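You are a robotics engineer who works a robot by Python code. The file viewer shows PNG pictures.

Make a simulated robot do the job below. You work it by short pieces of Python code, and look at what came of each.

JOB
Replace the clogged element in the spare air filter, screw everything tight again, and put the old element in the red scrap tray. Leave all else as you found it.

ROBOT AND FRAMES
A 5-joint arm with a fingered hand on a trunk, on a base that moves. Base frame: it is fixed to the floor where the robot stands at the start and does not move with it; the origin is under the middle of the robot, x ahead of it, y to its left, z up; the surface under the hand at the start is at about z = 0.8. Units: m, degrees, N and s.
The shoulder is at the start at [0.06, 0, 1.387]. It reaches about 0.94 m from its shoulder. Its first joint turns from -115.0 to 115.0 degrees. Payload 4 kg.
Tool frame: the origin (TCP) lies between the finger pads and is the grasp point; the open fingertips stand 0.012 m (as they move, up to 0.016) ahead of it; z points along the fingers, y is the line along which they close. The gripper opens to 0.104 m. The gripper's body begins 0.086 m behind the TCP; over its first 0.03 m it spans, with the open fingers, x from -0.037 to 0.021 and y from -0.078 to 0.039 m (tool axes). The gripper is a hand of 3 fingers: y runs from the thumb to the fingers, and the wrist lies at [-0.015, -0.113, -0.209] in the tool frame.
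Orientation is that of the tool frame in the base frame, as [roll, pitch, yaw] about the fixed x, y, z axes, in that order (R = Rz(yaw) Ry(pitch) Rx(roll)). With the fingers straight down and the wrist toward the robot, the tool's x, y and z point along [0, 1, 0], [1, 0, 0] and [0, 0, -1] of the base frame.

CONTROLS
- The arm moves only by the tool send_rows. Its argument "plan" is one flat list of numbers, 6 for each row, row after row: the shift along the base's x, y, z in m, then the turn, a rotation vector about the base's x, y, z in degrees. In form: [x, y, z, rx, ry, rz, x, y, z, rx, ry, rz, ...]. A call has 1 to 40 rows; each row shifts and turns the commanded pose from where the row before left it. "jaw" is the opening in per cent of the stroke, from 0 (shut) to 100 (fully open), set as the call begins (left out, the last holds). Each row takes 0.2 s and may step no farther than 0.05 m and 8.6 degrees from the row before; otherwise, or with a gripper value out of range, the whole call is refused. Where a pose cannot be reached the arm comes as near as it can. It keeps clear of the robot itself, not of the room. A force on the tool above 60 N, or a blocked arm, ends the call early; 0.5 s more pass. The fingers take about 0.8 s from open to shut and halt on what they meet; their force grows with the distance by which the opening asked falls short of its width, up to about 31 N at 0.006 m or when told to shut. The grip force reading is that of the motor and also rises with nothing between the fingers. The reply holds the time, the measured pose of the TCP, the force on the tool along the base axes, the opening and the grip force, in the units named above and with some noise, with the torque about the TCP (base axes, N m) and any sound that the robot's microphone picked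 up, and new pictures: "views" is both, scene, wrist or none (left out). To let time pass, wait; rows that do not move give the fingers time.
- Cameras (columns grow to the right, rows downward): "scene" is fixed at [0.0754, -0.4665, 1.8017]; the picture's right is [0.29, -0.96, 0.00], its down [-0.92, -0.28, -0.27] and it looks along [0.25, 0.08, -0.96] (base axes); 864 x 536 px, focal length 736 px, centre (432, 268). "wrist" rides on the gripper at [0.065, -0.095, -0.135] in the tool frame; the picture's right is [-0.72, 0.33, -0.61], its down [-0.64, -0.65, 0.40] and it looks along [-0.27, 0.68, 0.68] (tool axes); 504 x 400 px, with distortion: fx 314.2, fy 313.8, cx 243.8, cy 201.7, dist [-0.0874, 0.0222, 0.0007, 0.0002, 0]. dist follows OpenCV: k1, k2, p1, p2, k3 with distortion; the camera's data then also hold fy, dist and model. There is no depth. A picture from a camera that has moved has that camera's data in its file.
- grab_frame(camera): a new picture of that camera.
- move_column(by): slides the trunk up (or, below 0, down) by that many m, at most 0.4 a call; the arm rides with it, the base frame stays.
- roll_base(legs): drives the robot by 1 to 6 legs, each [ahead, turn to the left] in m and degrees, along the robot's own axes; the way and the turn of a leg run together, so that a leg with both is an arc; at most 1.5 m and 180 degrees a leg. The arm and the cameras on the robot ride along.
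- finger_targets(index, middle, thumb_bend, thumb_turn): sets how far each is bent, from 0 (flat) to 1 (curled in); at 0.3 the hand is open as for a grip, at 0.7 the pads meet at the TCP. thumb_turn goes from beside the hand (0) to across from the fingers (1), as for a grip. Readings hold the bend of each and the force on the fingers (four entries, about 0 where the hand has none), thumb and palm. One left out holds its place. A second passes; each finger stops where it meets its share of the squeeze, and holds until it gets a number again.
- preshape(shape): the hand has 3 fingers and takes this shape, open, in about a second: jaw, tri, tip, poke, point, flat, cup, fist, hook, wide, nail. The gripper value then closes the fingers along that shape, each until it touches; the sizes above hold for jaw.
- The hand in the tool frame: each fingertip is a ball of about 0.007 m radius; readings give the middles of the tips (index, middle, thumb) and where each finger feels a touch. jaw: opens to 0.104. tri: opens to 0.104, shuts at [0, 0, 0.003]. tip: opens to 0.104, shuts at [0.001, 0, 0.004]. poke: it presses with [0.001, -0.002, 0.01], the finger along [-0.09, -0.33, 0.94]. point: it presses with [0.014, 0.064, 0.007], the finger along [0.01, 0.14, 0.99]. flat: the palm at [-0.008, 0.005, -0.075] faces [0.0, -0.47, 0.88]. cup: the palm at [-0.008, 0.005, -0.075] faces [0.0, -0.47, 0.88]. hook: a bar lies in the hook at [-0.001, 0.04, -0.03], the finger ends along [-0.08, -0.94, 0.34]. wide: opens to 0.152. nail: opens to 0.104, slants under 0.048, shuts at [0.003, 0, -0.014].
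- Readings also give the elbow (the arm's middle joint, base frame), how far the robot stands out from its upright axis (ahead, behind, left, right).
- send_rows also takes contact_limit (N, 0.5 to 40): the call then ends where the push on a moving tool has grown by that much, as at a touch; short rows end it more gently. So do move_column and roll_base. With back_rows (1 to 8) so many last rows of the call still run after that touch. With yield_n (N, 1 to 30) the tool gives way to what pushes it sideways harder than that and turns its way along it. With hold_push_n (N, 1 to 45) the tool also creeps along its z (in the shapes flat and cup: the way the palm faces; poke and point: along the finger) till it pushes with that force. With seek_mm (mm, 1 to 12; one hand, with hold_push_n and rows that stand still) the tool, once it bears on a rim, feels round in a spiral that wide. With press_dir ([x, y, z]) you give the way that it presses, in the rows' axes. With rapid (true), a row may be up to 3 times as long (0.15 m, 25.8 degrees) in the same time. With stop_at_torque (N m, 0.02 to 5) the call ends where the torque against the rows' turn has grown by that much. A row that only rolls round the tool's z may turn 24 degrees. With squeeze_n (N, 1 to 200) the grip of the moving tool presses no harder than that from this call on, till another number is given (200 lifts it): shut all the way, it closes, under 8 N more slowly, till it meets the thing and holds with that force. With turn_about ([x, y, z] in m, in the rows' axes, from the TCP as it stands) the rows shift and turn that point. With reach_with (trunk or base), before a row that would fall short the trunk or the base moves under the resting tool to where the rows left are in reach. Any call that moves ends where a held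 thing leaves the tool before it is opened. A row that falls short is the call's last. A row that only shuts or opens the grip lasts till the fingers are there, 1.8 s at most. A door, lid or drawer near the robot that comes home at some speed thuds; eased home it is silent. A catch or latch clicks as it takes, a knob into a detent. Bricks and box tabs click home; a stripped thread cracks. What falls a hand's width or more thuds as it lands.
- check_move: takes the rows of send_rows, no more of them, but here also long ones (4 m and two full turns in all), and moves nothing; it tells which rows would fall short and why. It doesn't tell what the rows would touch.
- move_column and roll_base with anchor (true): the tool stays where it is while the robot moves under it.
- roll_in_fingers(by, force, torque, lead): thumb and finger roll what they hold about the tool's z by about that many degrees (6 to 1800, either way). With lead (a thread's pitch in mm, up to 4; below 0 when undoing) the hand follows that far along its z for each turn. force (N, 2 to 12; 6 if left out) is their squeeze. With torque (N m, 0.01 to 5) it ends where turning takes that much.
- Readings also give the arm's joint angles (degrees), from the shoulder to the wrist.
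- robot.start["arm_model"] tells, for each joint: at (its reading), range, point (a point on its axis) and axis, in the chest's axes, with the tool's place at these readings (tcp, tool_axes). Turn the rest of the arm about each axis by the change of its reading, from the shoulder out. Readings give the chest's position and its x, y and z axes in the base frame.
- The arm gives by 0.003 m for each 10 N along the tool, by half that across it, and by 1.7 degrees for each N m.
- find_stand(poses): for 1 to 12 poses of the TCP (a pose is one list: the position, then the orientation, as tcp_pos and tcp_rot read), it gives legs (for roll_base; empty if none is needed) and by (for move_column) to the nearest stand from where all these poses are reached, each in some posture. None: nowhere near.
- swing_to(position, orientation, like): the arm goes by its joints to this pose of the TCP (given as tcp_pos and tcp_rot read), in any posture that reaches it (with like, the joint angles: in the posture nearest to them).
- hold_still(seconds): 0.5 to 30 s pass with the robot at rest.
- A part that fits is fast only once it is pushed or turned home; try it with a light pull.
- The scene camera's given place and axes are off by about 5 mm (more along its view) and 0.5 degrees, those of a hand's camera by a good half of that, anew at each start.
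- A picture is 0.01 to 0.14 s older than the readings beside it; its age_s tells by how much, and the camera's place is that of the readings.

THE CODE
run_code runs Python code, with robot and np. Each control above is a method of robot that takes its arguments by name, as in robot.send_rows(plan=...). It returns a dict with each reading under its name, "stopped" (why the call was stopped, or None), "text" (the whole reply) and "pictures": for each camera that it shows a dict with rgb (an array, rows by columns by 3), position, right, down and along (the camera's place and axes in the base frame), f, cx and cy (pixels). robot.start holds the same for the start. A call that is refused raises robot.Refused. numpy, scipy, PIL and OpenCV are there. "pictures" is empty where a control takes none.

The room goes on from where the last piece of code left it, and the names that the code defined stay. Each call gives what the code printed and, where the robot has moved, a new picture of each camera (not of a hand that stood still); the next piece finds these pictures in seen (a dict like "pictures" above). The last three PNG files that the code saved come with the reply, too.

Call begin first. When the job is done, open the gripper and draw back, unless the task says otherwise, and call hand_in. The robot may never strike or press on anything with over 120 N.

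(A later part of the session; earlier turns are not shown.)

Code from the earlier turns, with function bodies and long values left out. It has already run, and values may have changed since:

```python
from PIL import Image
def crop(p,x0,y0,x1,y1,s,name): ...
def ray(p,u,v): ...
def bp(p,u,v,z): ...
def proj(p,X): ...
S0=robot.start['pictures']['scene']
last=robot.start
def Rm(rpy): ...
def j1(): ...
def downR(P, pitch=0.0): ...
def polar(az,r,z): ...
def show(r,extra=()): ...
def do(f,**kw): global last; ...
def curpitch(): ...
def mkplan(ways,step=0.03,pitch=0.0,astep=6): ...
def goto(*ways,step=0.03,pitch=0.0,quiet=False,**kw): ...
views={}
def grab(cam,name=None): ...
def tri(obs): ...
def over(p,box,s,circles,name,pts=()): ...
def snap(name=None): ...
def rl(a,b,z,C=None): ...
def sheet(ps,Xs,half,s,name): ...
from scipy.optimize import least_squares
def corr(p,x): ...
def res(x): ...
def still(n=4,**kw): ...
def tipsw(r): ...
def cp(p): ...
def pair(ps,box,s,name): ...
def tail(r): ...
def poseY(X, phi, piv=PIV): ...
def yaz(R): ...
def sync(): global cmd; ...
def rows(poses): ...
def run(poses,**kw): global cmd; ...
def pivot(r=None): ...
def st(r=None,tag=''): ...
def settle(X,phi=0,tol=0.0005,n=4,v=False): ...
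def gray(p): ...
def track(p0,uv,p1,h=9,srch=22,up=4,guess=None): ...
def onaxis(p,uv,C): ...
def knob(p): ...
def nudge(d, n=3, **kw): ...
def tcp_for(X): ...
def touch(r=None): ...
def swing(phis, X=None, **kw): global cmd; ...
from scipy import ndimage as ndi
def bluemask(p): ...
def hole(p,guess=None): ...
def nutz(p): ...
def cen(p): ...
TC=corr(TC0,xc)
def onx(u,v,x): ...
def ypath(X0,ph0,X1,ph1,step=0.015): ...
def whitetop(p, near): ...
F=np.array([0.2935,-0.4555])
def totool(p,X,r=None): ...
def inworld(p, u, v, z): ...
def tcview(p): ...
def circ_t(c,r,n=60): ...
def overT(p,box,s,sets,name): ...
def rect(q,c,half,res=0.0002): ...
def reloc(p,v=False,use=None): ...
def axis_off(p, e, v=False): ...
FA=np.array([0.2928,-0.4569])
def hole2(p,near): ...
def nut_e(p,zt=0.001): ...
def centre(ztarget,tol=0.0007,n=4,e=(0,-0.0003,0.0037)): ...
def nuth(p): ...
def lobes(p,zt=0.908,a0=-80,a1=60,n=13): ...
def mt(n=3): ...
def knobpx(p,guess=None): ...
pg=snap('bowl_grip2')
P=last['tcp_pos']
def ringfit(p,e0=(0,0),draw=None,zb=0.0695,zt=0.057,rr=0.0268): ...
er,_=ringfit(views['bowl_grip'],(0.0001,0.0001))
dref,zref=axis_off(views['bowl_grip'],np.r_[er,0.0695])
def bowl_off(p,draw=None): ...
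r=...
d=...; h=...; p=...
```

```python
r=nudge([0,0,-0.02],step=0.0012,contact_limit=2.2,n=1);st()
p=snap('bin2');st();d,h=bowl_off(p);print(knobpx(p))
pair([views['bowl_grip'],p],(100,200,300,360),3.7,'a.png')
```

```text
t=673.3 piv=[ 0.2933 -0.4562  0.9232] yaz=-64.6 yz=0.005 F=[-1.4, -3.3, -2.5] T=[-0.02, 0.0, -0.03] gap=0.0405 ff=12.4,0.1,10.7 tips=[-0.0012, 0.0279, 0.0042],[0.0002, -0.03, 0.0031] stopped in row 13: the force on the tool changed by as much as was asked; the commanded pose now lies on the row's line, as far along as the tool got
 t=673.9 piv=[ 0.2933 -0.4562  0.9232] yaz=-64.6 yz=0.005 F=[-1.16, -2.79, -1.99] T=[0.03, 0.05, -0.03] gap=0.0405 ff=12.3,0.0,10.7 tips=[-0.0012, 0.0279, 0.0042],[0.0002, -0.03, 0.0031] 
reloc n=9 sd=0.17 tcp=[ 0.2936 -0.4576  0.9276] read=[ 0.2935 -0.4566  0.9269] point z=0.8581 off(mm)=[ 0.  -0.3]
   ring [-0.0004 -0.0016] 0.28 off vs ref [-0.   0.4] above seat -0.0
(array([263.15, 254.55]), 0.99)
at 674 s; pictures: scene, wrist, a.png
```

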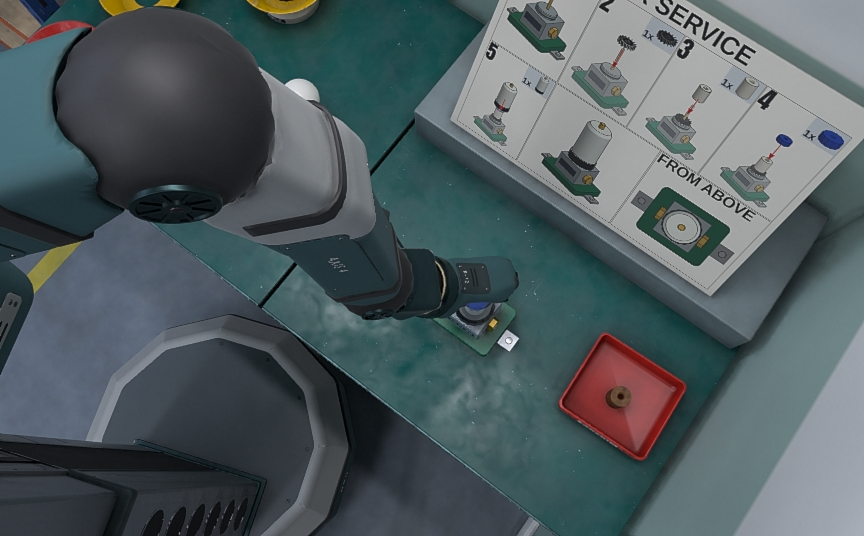

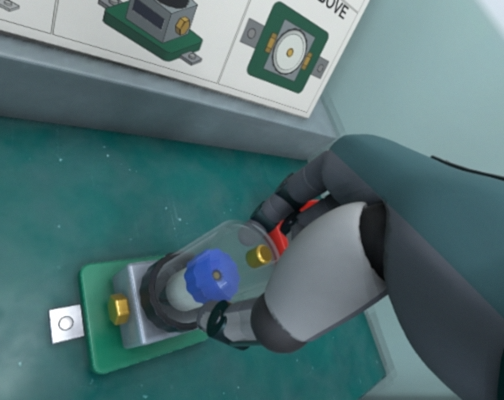

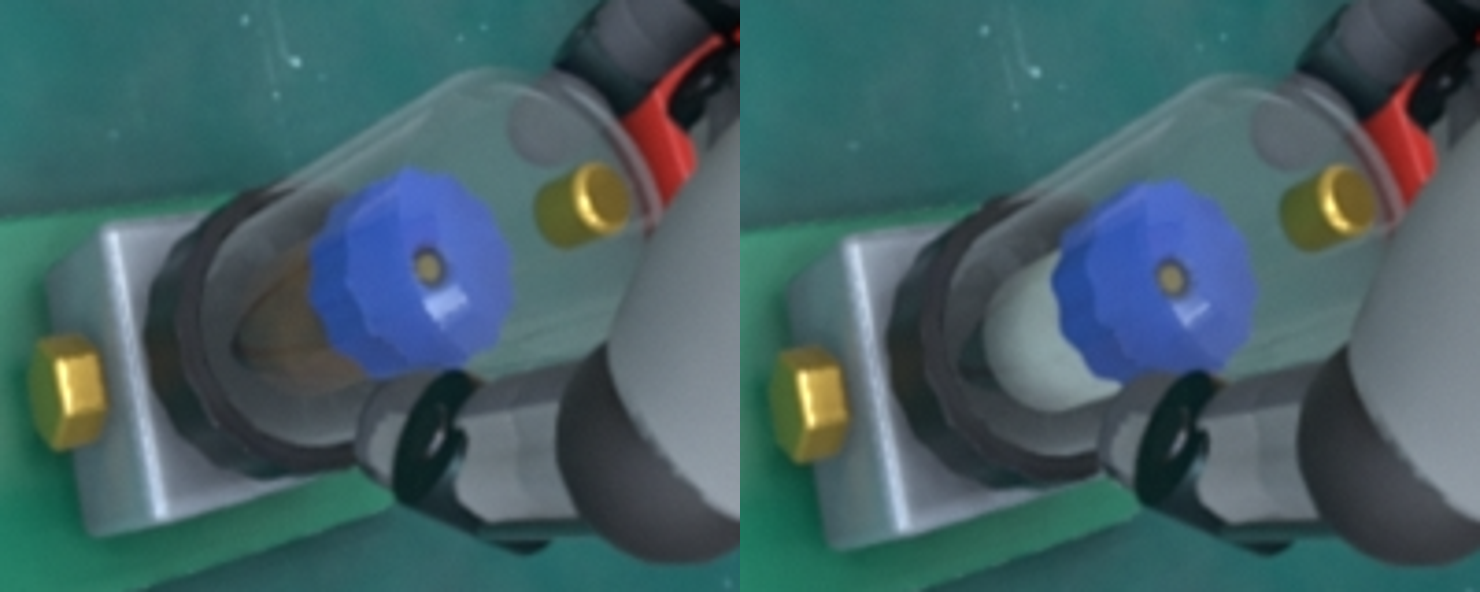

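```python
r=still(3,jaw=58,squeeze_n=6);st()
p0=centre(0.920,n=3)
def knobh(p):
    tcp,R,n,sd=reloc(p);g=proj(TC,R.inv().apply(np.r_[FA,0.946]-tcp))[0]
    k,m=knobpx(p,g);o,d=ray(TC,*k);o=tcp+R.apply(o);d=R.apply(d);t=((FA-o[:2])@d[:2])/(d[:2]@d[:2]);X=o+t*d
    return round(1000*float(X[2]),2),round(1000*float(np.cross(d/np.linalg.norm(d[:2]),np.r_[X[:2]-FA,0])[2]),1),m
print('orig tight',knobh(views['g0']),knobh(views['g1']),knobh(views['g4']),'loose',knobh(views['bowl_grip']),'now',knobh(p0))
tot=0;ps=[p0]
for i in range(3):
    r=do(robot.roll_in_fingers,by=150,force=6);tot+=r['fingers rolled']
    p=snap();ps.append(p);print(tot,r['strokes'],r['stopped'],knobh(p))
    if r['stopped']: break
pair([views['g4'],ps[0],ps[-1]],(125,200,285,360),3.2,'a.png')
```

```text
t=675.3 piv=[ 0.2943 -0.4546  0.9238] yaz=-64.5 yz=0.009 F=[-0.53, -0.83, -0.5] T=[0.01, -0.04, 0.0] gap=0.0634 ff=0.1,0.0,0.1 tips=[0.0009, 0.0366, 0.0042],[0.0001, -0.0392, 0.0027] 
reloc n=9 sd=0.19 tcp=[ 0.2945 -0.4562  0.9289] read=[ 0.2945 -0.455   0.9275] point z=0.9252 off(mm)=[-1.6 -1. ]
reloc n=9 sd=0.18 tcp=[ 0.2934 -0.4569  0.924 ] read=[ 0.2935 -0.456   0.9226] point z=0.9203 off(mm)=[-0.5 -0.2]
orig tight (944.08, 0.3, 0.98) (944.46, 0.6, 0.99) (944.47, 0.3, 0.98) loose (949.23, -0.4, 1.0) now (950.17, 0.7, 0.98)
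148.0 5 None (949.25, 0.3, 0.97)
295.0 5 None (948.08, 0.3, 0.97)
446.0 6 None (946.9, 0.5, 0.98)
at 720 s; pictures: scene, wrist, a.png
```

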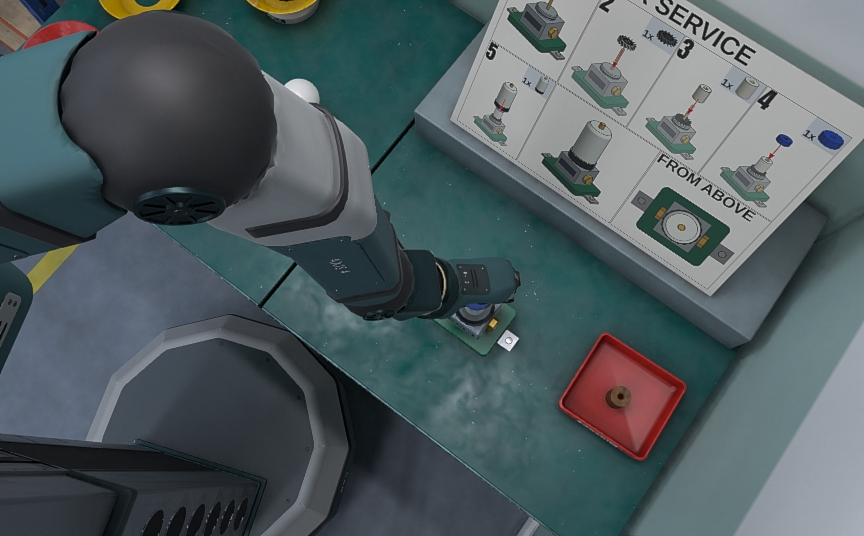

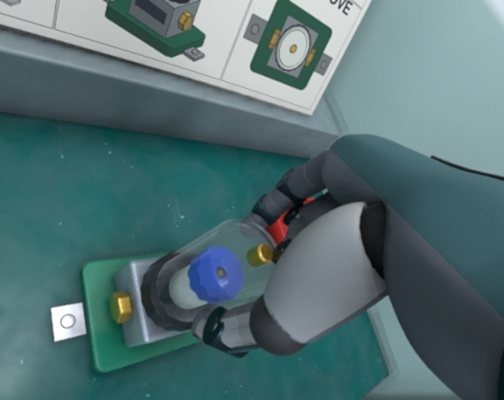

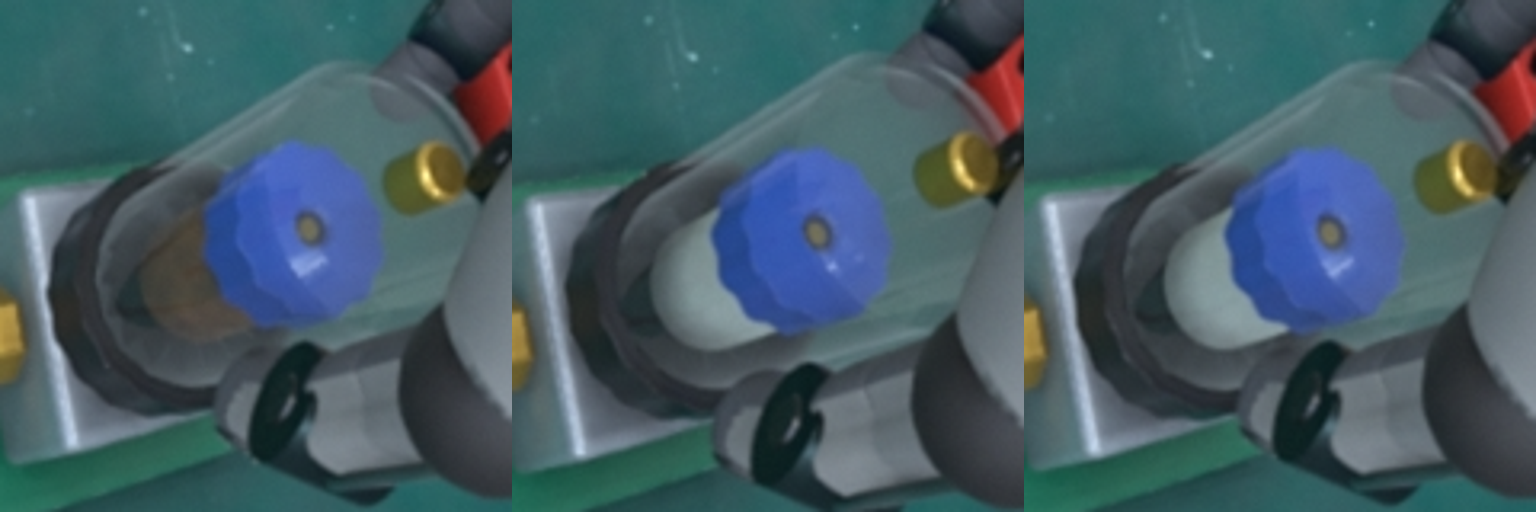

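```python
p=centre(0.918,n=3)
for i in range(5):
    r=do(robot.roll_in_fingers,by=150,force=9);tot+=r['fingers rolled']
    p=snap();ps.append(p);print(tot,r['strokes'],r['stopped'],knobh(p))
    if r['stopped']: break
views['bowl_snug']=p
pair([views['g4'],p],(125,200,285,360),4.5,'a.png')
```

```text
reloc n=9 sd=0.20 tcp=[ 0.2934 -0.457   0.9237] read=[ 0.2936 -0.4559  0.9224] point z=0.9200 off(mm)=[-0.5 -0.2]
reloc n=9 sd=0.22 tcp=[ 0.2925 -0.4573  0.9217] read=[ 0.2934 -0.4569  0.9224] point z=0.9180 off(mm)=[0.4 0.1]
594.0 5 None (946.05, 0.4, 0.99)
744.0 6 None (944.74, 0.4, 0.98)
838.0 3 it turns too hard, or the strokes slip, at about 0.42 N m (944.35, 0.4, 0.98)
at 760 s; pictures: scene, wrist, a.png
```

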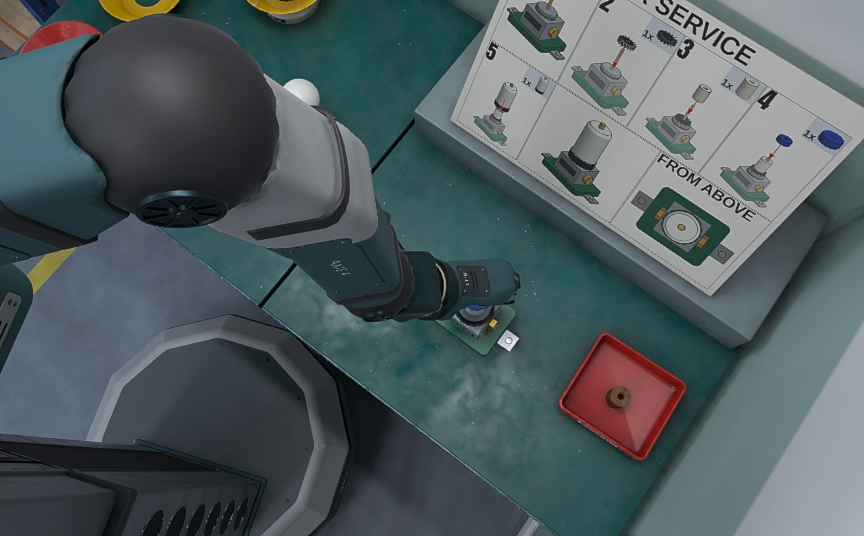

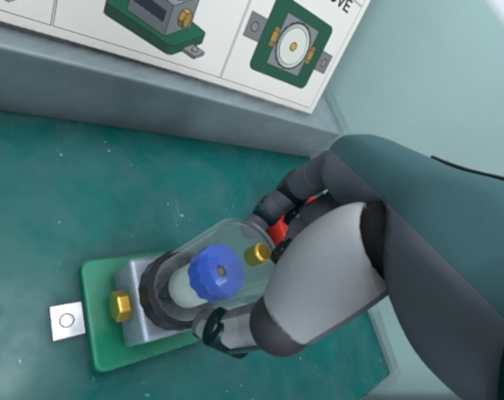

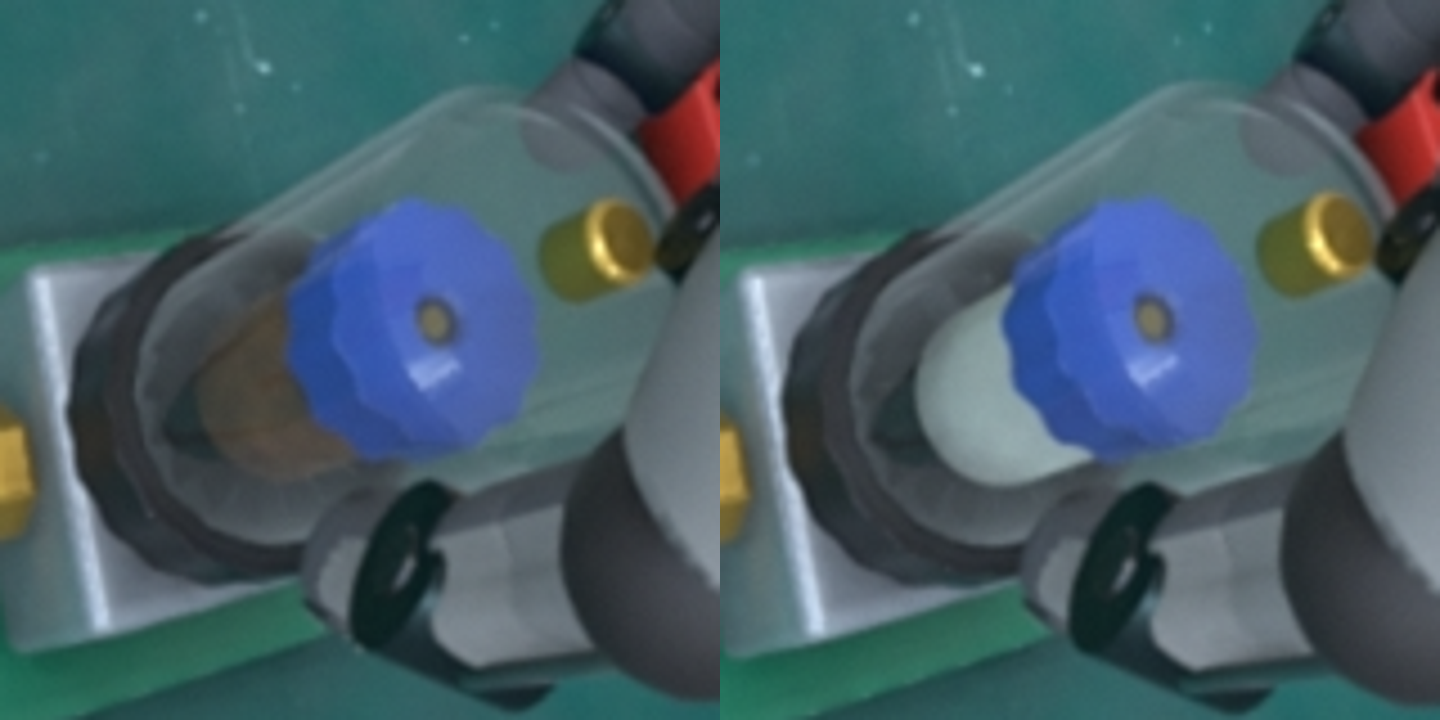

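```python
def ringphase(p,ns=(18,),zb=0.8525):
    tcp,R,n_,sd=reloc(p,use=('tab','port','plateNL','plateFL','speck','speck2','speck3','blockNL'))
    q=dict(p);q['position']=tcp+R.apply(TC['position'])
    for k in('right','down','along'): q[k]=R.apply(TC[k])
    g=np.asarray(p['rgb']).astype(np.float32).max(2)
    ang=np.radians(np.arange(20,140,1.0));rs=np.arange(0.023,0.031,0.00005);Rr=[]
    for t in ang:
        uv=proj(q,np.stack([FA[0]+rs*np.cos(t),FA[1]+rs*np.sin(t),zb+0*rs],1))
        v=ndi.gaussian_filter1d(ndi.map_coordinates(g,[uv[:,1]-.5,uv[:,0]-.5],order=1),6);Rr.append(rs[np.argmax(np.gradient(v)/(v+30))])
    Rr=np.array(Rr);t=ang-ang.mean();out=[]
    for n in ns:
        A=np.stack([np.cos(n*ang),np.sin(n*ang),1+0*t,t,t*t,t**3],1);x=np.linalg.lstsq(A,Rr,rcond=None)[0]
        out.append((n,round(float(np.degrees(np.arctan2(x[1],x[0]))/n%(360/n)),1),round(1000*float(np.hypot(x[0],x[1])),2)))
    return out
o=ringphase(views['g4'],range(12,26));print(o);NR=max(o,key=lambda a:a[2])[0]
print('orig',ringphase(views['g4'],(NR,)),ringphase(views['g0'],(NR,)),'now',ringphase(p,(NR,)))
XS=np.array([*F,0.918])
still(2,jaw=62)
swing([0,3,6,9,12,12]);st()
r=still(6,jaw=0,squeeze_n=26);st(tag='grip');print(touch())
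prev=12
for ph in (10,8,6,4,2,0,-2,-4,-6,-8):
    r=swing([prev,ph,ph]);prev=ph;st(tag=ph)
    T=mt(2);g=snap()
    try: rp=ringphase(g,(NR,))
    except Exception as e: rp=None
    print('     ring',rp,'Tz',round(T,3))
    if T>0.50 or r['stopped'] or np.linalg.norm(r['wrist_force'])>16: break
r=still(4,jaw=62);st(tag='open')
swing(list(np.linspace(prev,0,5))+[0]);p=snap('bowl_t1');print(ringphase(p,(NR,)),knobh(p))
pair([views['bowl_snug'],p],(125,200,285,360),4.5,'a.png')
```

```text
[(12, 10.0, 0.01), (13, 10.4, 0.04), (14, 15.1, 0.05), (15, 19.9, 0.02), (16, 11.4, 0.04), (17, 15.8, 0.13), (18, 19.5, 0.19), (19, 3.9, 0.22), (20, 7.9, 0.2), (21, 11.5, 0.14), (22, 14.7, 0.06), (23, 12.9, 0.0), (24, 13.6, 0.03), (25, 2.8, 0.03)]
orig [(19, 3.9, 0.22)] [(19, 3.7, 0.19)] now [(19, 17.9, 0.23)]
 t=762.4 piv=[ 0.2918 -0.4577  0.9171] yaz=-51.5 yz=0.003 F=[-1.3, -1.7, 1.8] T=[0.06, 0.0, 0.03] gap=0.064 ff=0.0,2.4,0.0 tips=[-0.0001, 0.0392, 0.0041],[0.0002, -0.0407, 0.0038] 
grip t=764.7 piv=[ 0.2922 -0.4577  0.9169] yaz=-51.6 yz=0.003 F=[-0.07, -0.76, 0.93] T=[0.01, 0.01, -0.04] gap=0.0409 ff=12.8,0.0,11.7 tips=[0.0, 0.0265, 0.0041],[0.0002, -0.0294, 0.0025] 
['touch: [[-0.0009, 0.0227, 0.004], -, [-0.001, -0.0249, 0.0034]]']
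10 t=765.6 piv=[ 0.2923 -0.4593  0.918 ] yaz=-53.9 yz=0.005 F=[-1.0, 0.4, 1.8] T=[-0.07, -0.03, -0.21] gap=0.039 ff=23.7,0.1,24.1 tips=[0.002, 0.0275, 0.0043],[-0.0001, -0.03, 0.003] 
     ring [(19, 17.6, 0.26)] Tz -0.135
8 t=767.6 piv=[ 0.2935 -0.4564  0.9175] yaz=-55.7 yz=0.002 F=[0.8, -0.1, 0.3] T=[0.01, 0.03, 0.1] gap=0.0388 ff=21.5,0.0,21.3 tips=[-0.0003, 0.0255, 0.0032],[-0.0008, -0.0303, 0.0031] 
     ring [(19, 18.0, 0.26)] Tz 0.06
6 t=769.6 piv=[ 0.2927 -0.4567  0.9188] yaz=-57.8 yz=0.005 F=[-1.5, -1.2, 0.5] T=[-0.01, 0.02, 0.17] gap=0.0375 ff=25.2,0.0,25.3 tips=[0.0008, 0.0264, 0.0043],[-0.0014, -0.0291, 0.0028] 
     ring [(19, 17.7, 0.27)] Tz 0.185
4 t=771.4 piv=[ 0.2958 -0.4561  0.9179] yaz=-59.8 yz=0.003 F=[-3.1, -2.0, 1.2] T=[0.02, 0.0, 0.42] gap=0.0355 ff=26.1,0.1,25.7 tips=[-0.001, 0.0263, 0.0042],[-0.004, -0.0287, 0.0032] 
     ring [(19, 17.9, 0.26)] Tz 0.435
2 t=773.2 piv=[ 0.2961 -0.4559  0.918 ] yaz=-61.8 yz=0.005 F=[-3.5, -2.2, -0.4] T=[0.01, 0.0, 0.59] gap=0.0356 ff=26.4,0.0,25.6 tips=[-0.001, 0.0263, 0.0042],[-0.0046, -0.0299, 0.0036] 
     ring [(19, 18.0, 0.27)] Tz 0.59
open t=776.5 piv=[ 0.2968 -0.4552  0.9183] yaz=-61.8 yz=0.007 F=[-2.85, -1.22, 0.62] T=[0.04, -0.01, 0.03] gap=0.0657 ff=0.1,2.1,0.0 tips=[0.0006, 0.0401, 0.0038],[0.0003, -0.0412, 0.0027] 
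[(19, 17.7, 0.24)] (944.45, 0.2, 0.98)
at 778 s; pictures: scene, wrist, a.png
```

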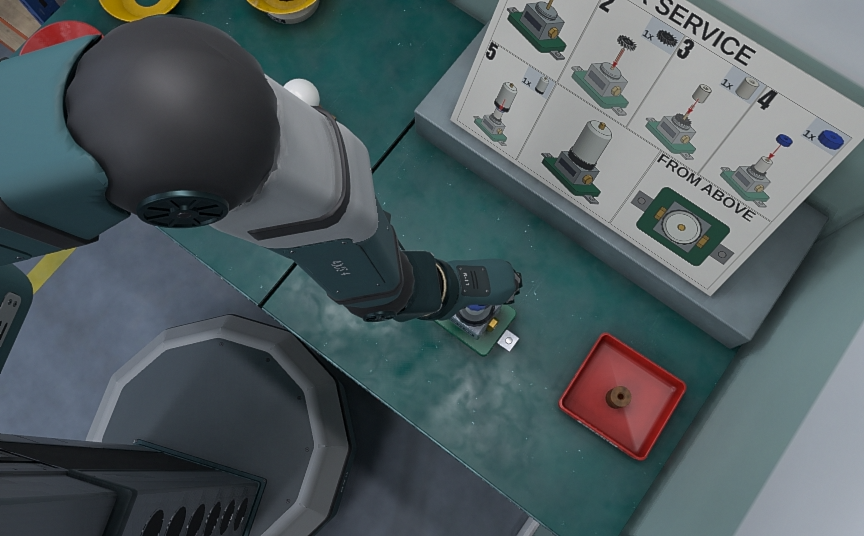

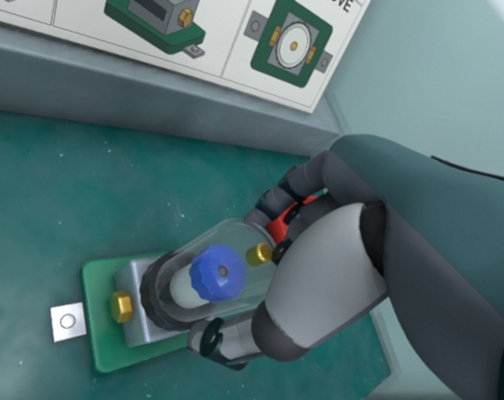

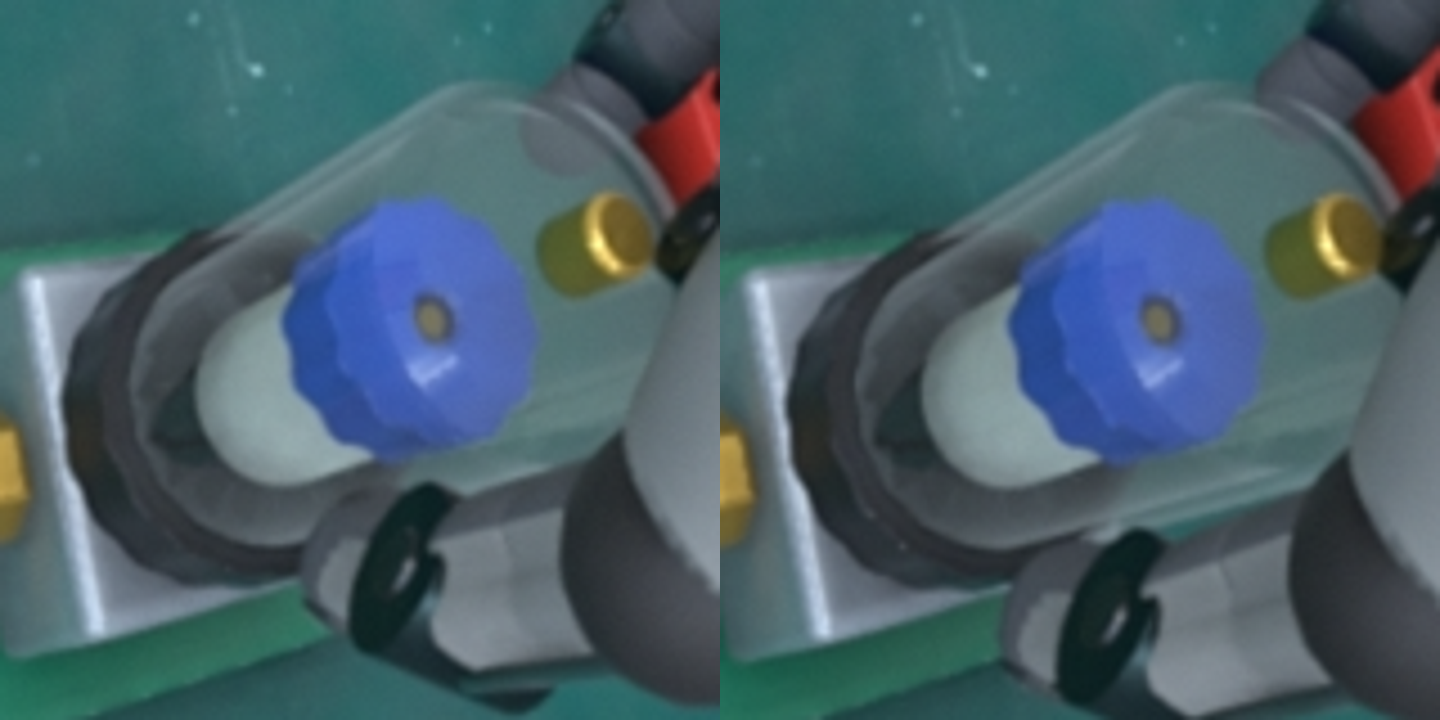

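```python
r=nudge([0,0,0.06],step=0.006,n=1,contact_limit=4);st()
r=goto(polar(-68,0.39,1.0),step=0.02,jaw=100)
r=goto(polar(-70,0.40,0.96),step=0.015,contact_limit=4)
pf=snap('final');crop(pf,40,30,330,260,4.5,'a.png')
r=goto(polar(-70,0.36,1.04),polar(-45,0.36,1.05),polar(-20,0.36,1.05),polar(5,0.35,1.03),polar(12,0.30,0.98))
r=do(robot.preshape,shape='jaw');r=do(robot.hold_still,seconds=2);show(r)
Sf=grab('scene')
a=np.asarray(S0['rgb']).astype(np.uint8);b=np.asarray(Sf['rgb']).astype(np.uint8)
Image.fromarray(np.vstack([a,b])).save('b.png');crop(Sf,410,250,700,470,4,'c.png')
```

```text
t=781.1 piv=[ 0.291  -0.4567  0.9773] yaz=-64.9 yz=0.005 F=[0.4, -0.8, 0.3] T=[-0.01, 0.01, 0.01] gap=0.0657 ff=0.1,0.0,0.0 tips=[0.0006, 0.0401, 0.0038],[0.0003, -0.0412, 0.0027] 
clock=782.8 | stopped=None | tcp_pos=[0.2092, -0.3606, 1.0] | tcp_rot=[180.0, -0.2, 20.1] | wrist_force=[-0.9, 0.0, -0.8] | wrist_torque=[-0.05, 0.06, 0.02] | finger_gap=0.099 | grip_force=0.1
clock=785.1 | stopped=None | tcp_pos=[0.1943, -0.3761, 0.9602] | tcp_rot=[-179.8, 0.2, 17.9] | wrist_force=[0.0, 0.7, -0.4] | wrist_torque=[-0.01, 0.02, -0.01] | finger_gap=0.099 | grip_force=0.1
clock=791.5 | stopped=None | tcp_pos=[0.3533, 0.0634, 0.9798] | tcp_rot=[179.9, -0.2, 99.1] | wrist_force=[0.1, -0.6, -0.6] | wrist_torque=[-0.01, -0.02, 0.02] | finger_gap=0.099 | grip_force=0.0
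clock=794.9 | stopped=None | tcp_pos=[0.3533, 0.0635, 0.9798] | tcp_rot=[179.9, -0.2, 99.1] | wrist_force=[0.8, -0.2, -0.3] | wrist_torque=[0.02, 0.01, 0.02] | finger_gap=0.0951 | grip_force=0.0
at 796 s; pictures: scene, wrist, a.png, b.png, c.png
```

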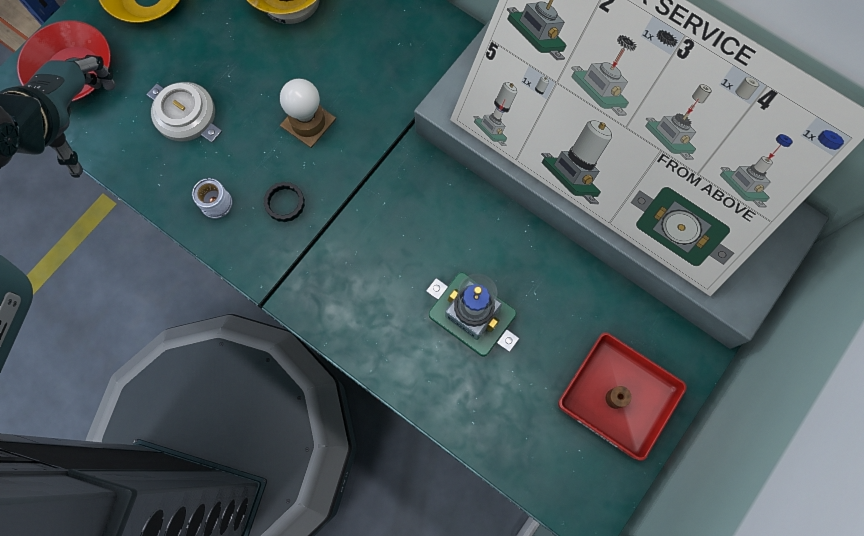

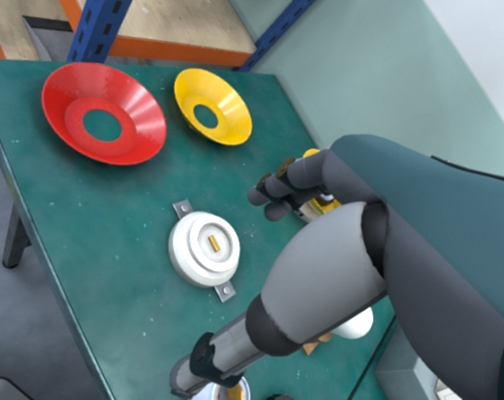

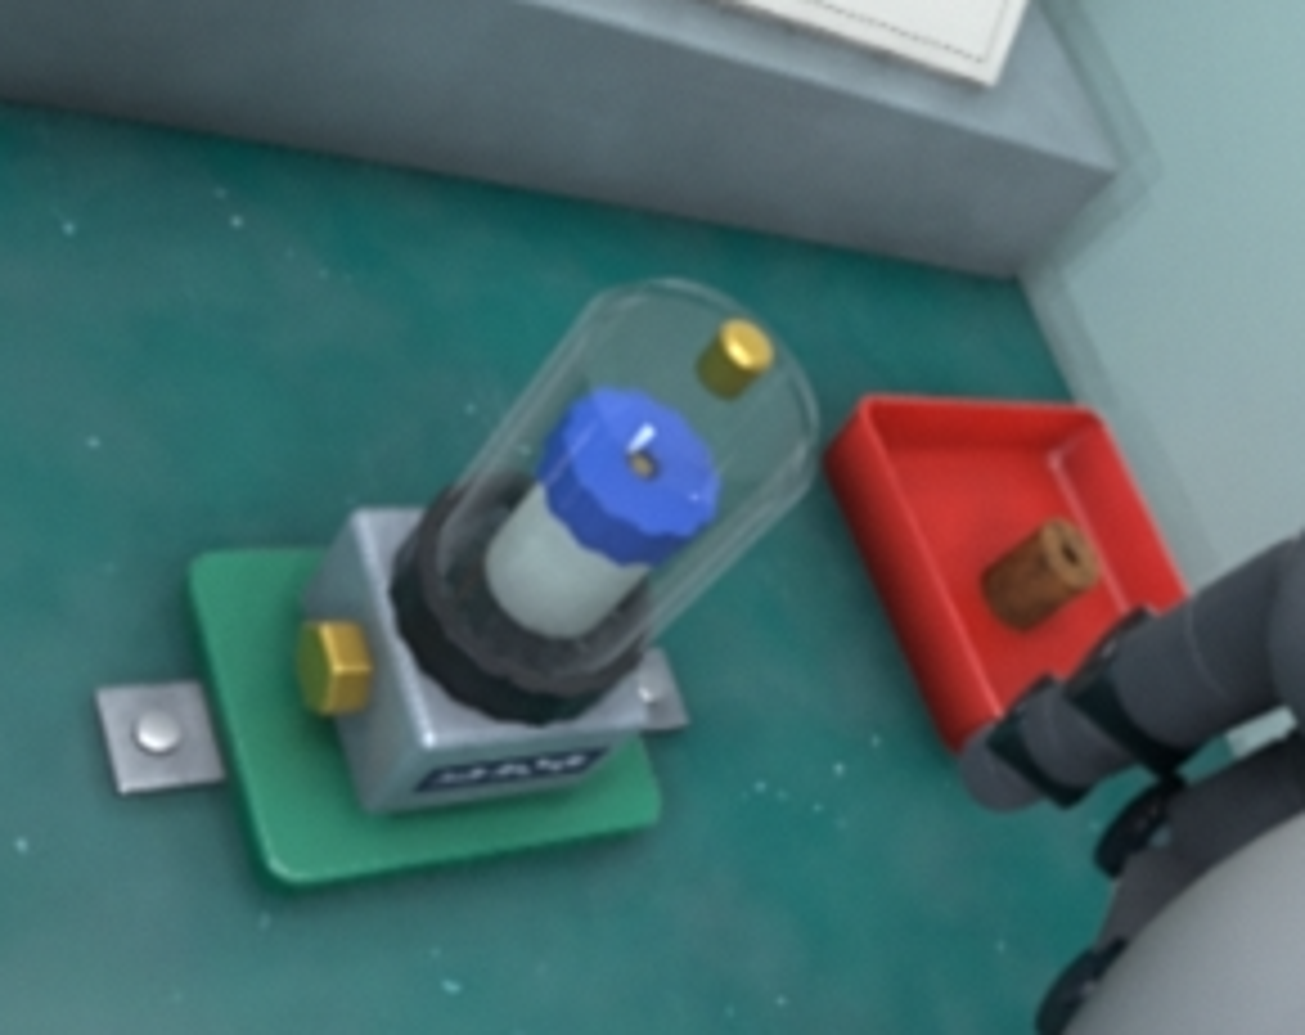

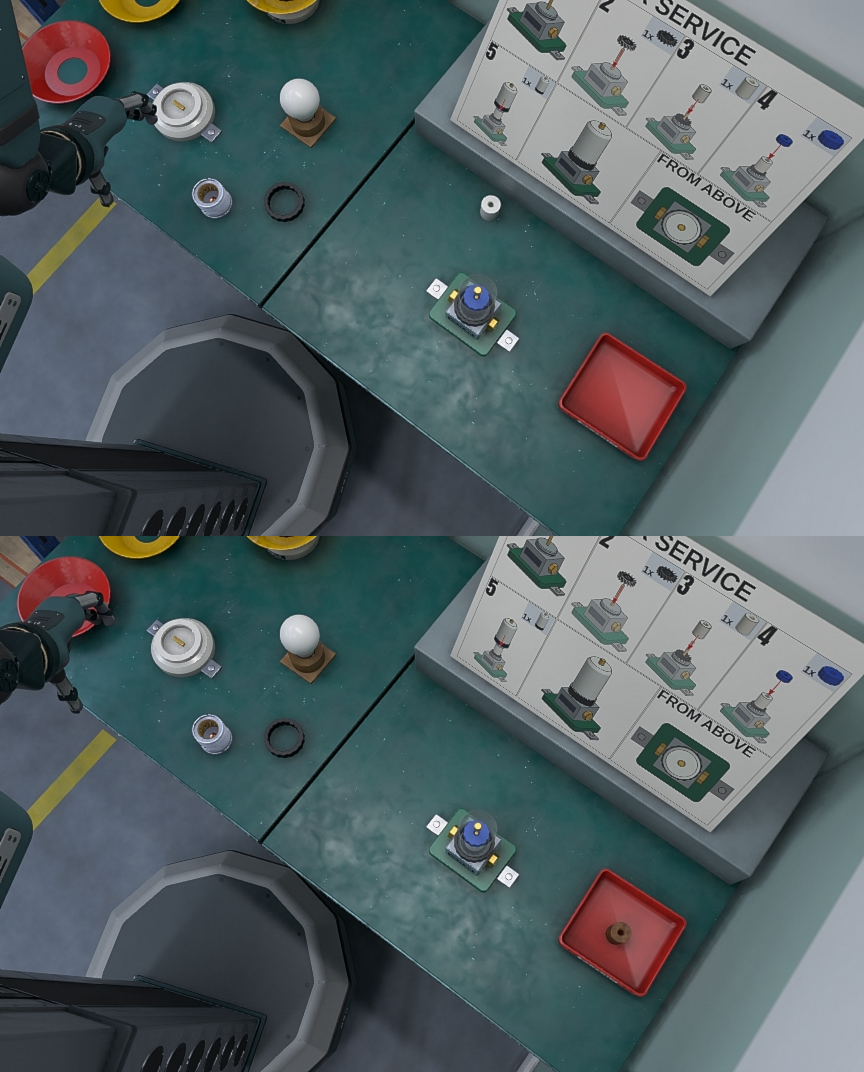

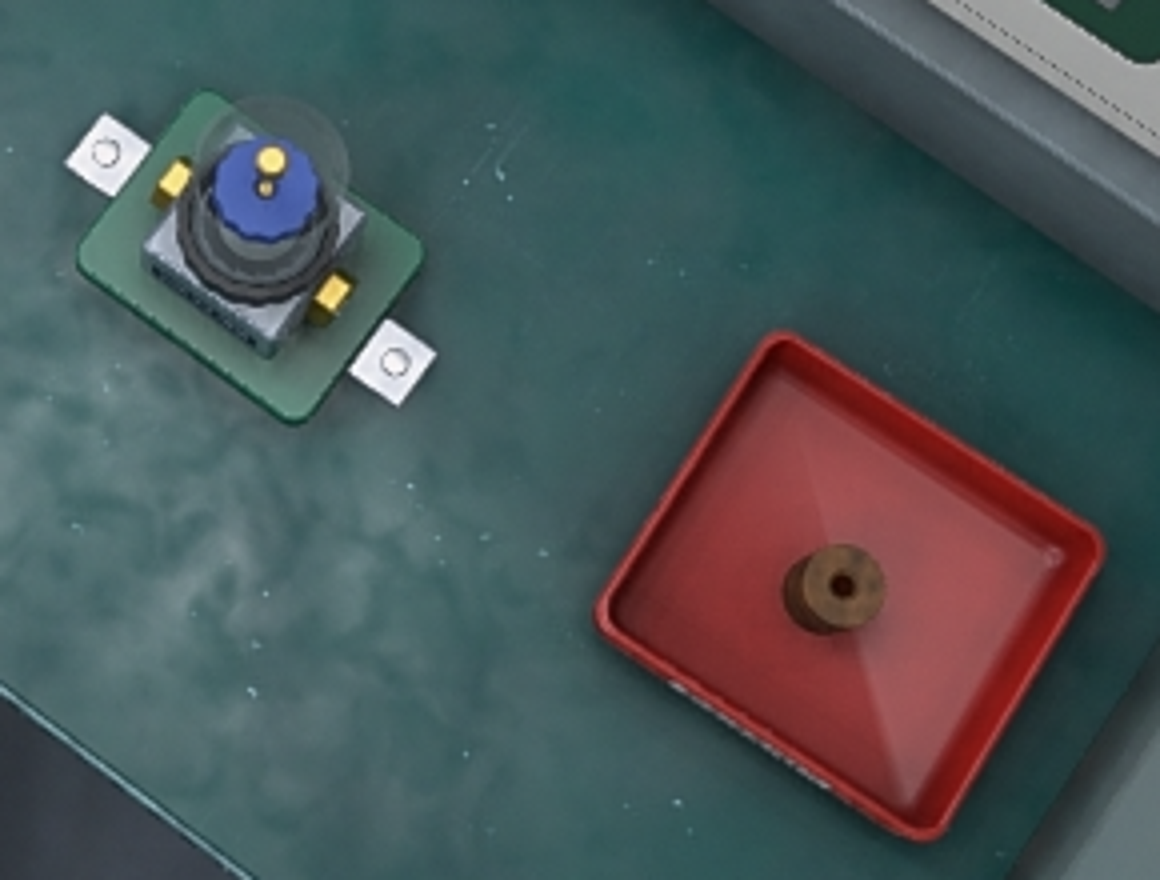

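Request:
hand_in()

```text
Handed in.
```

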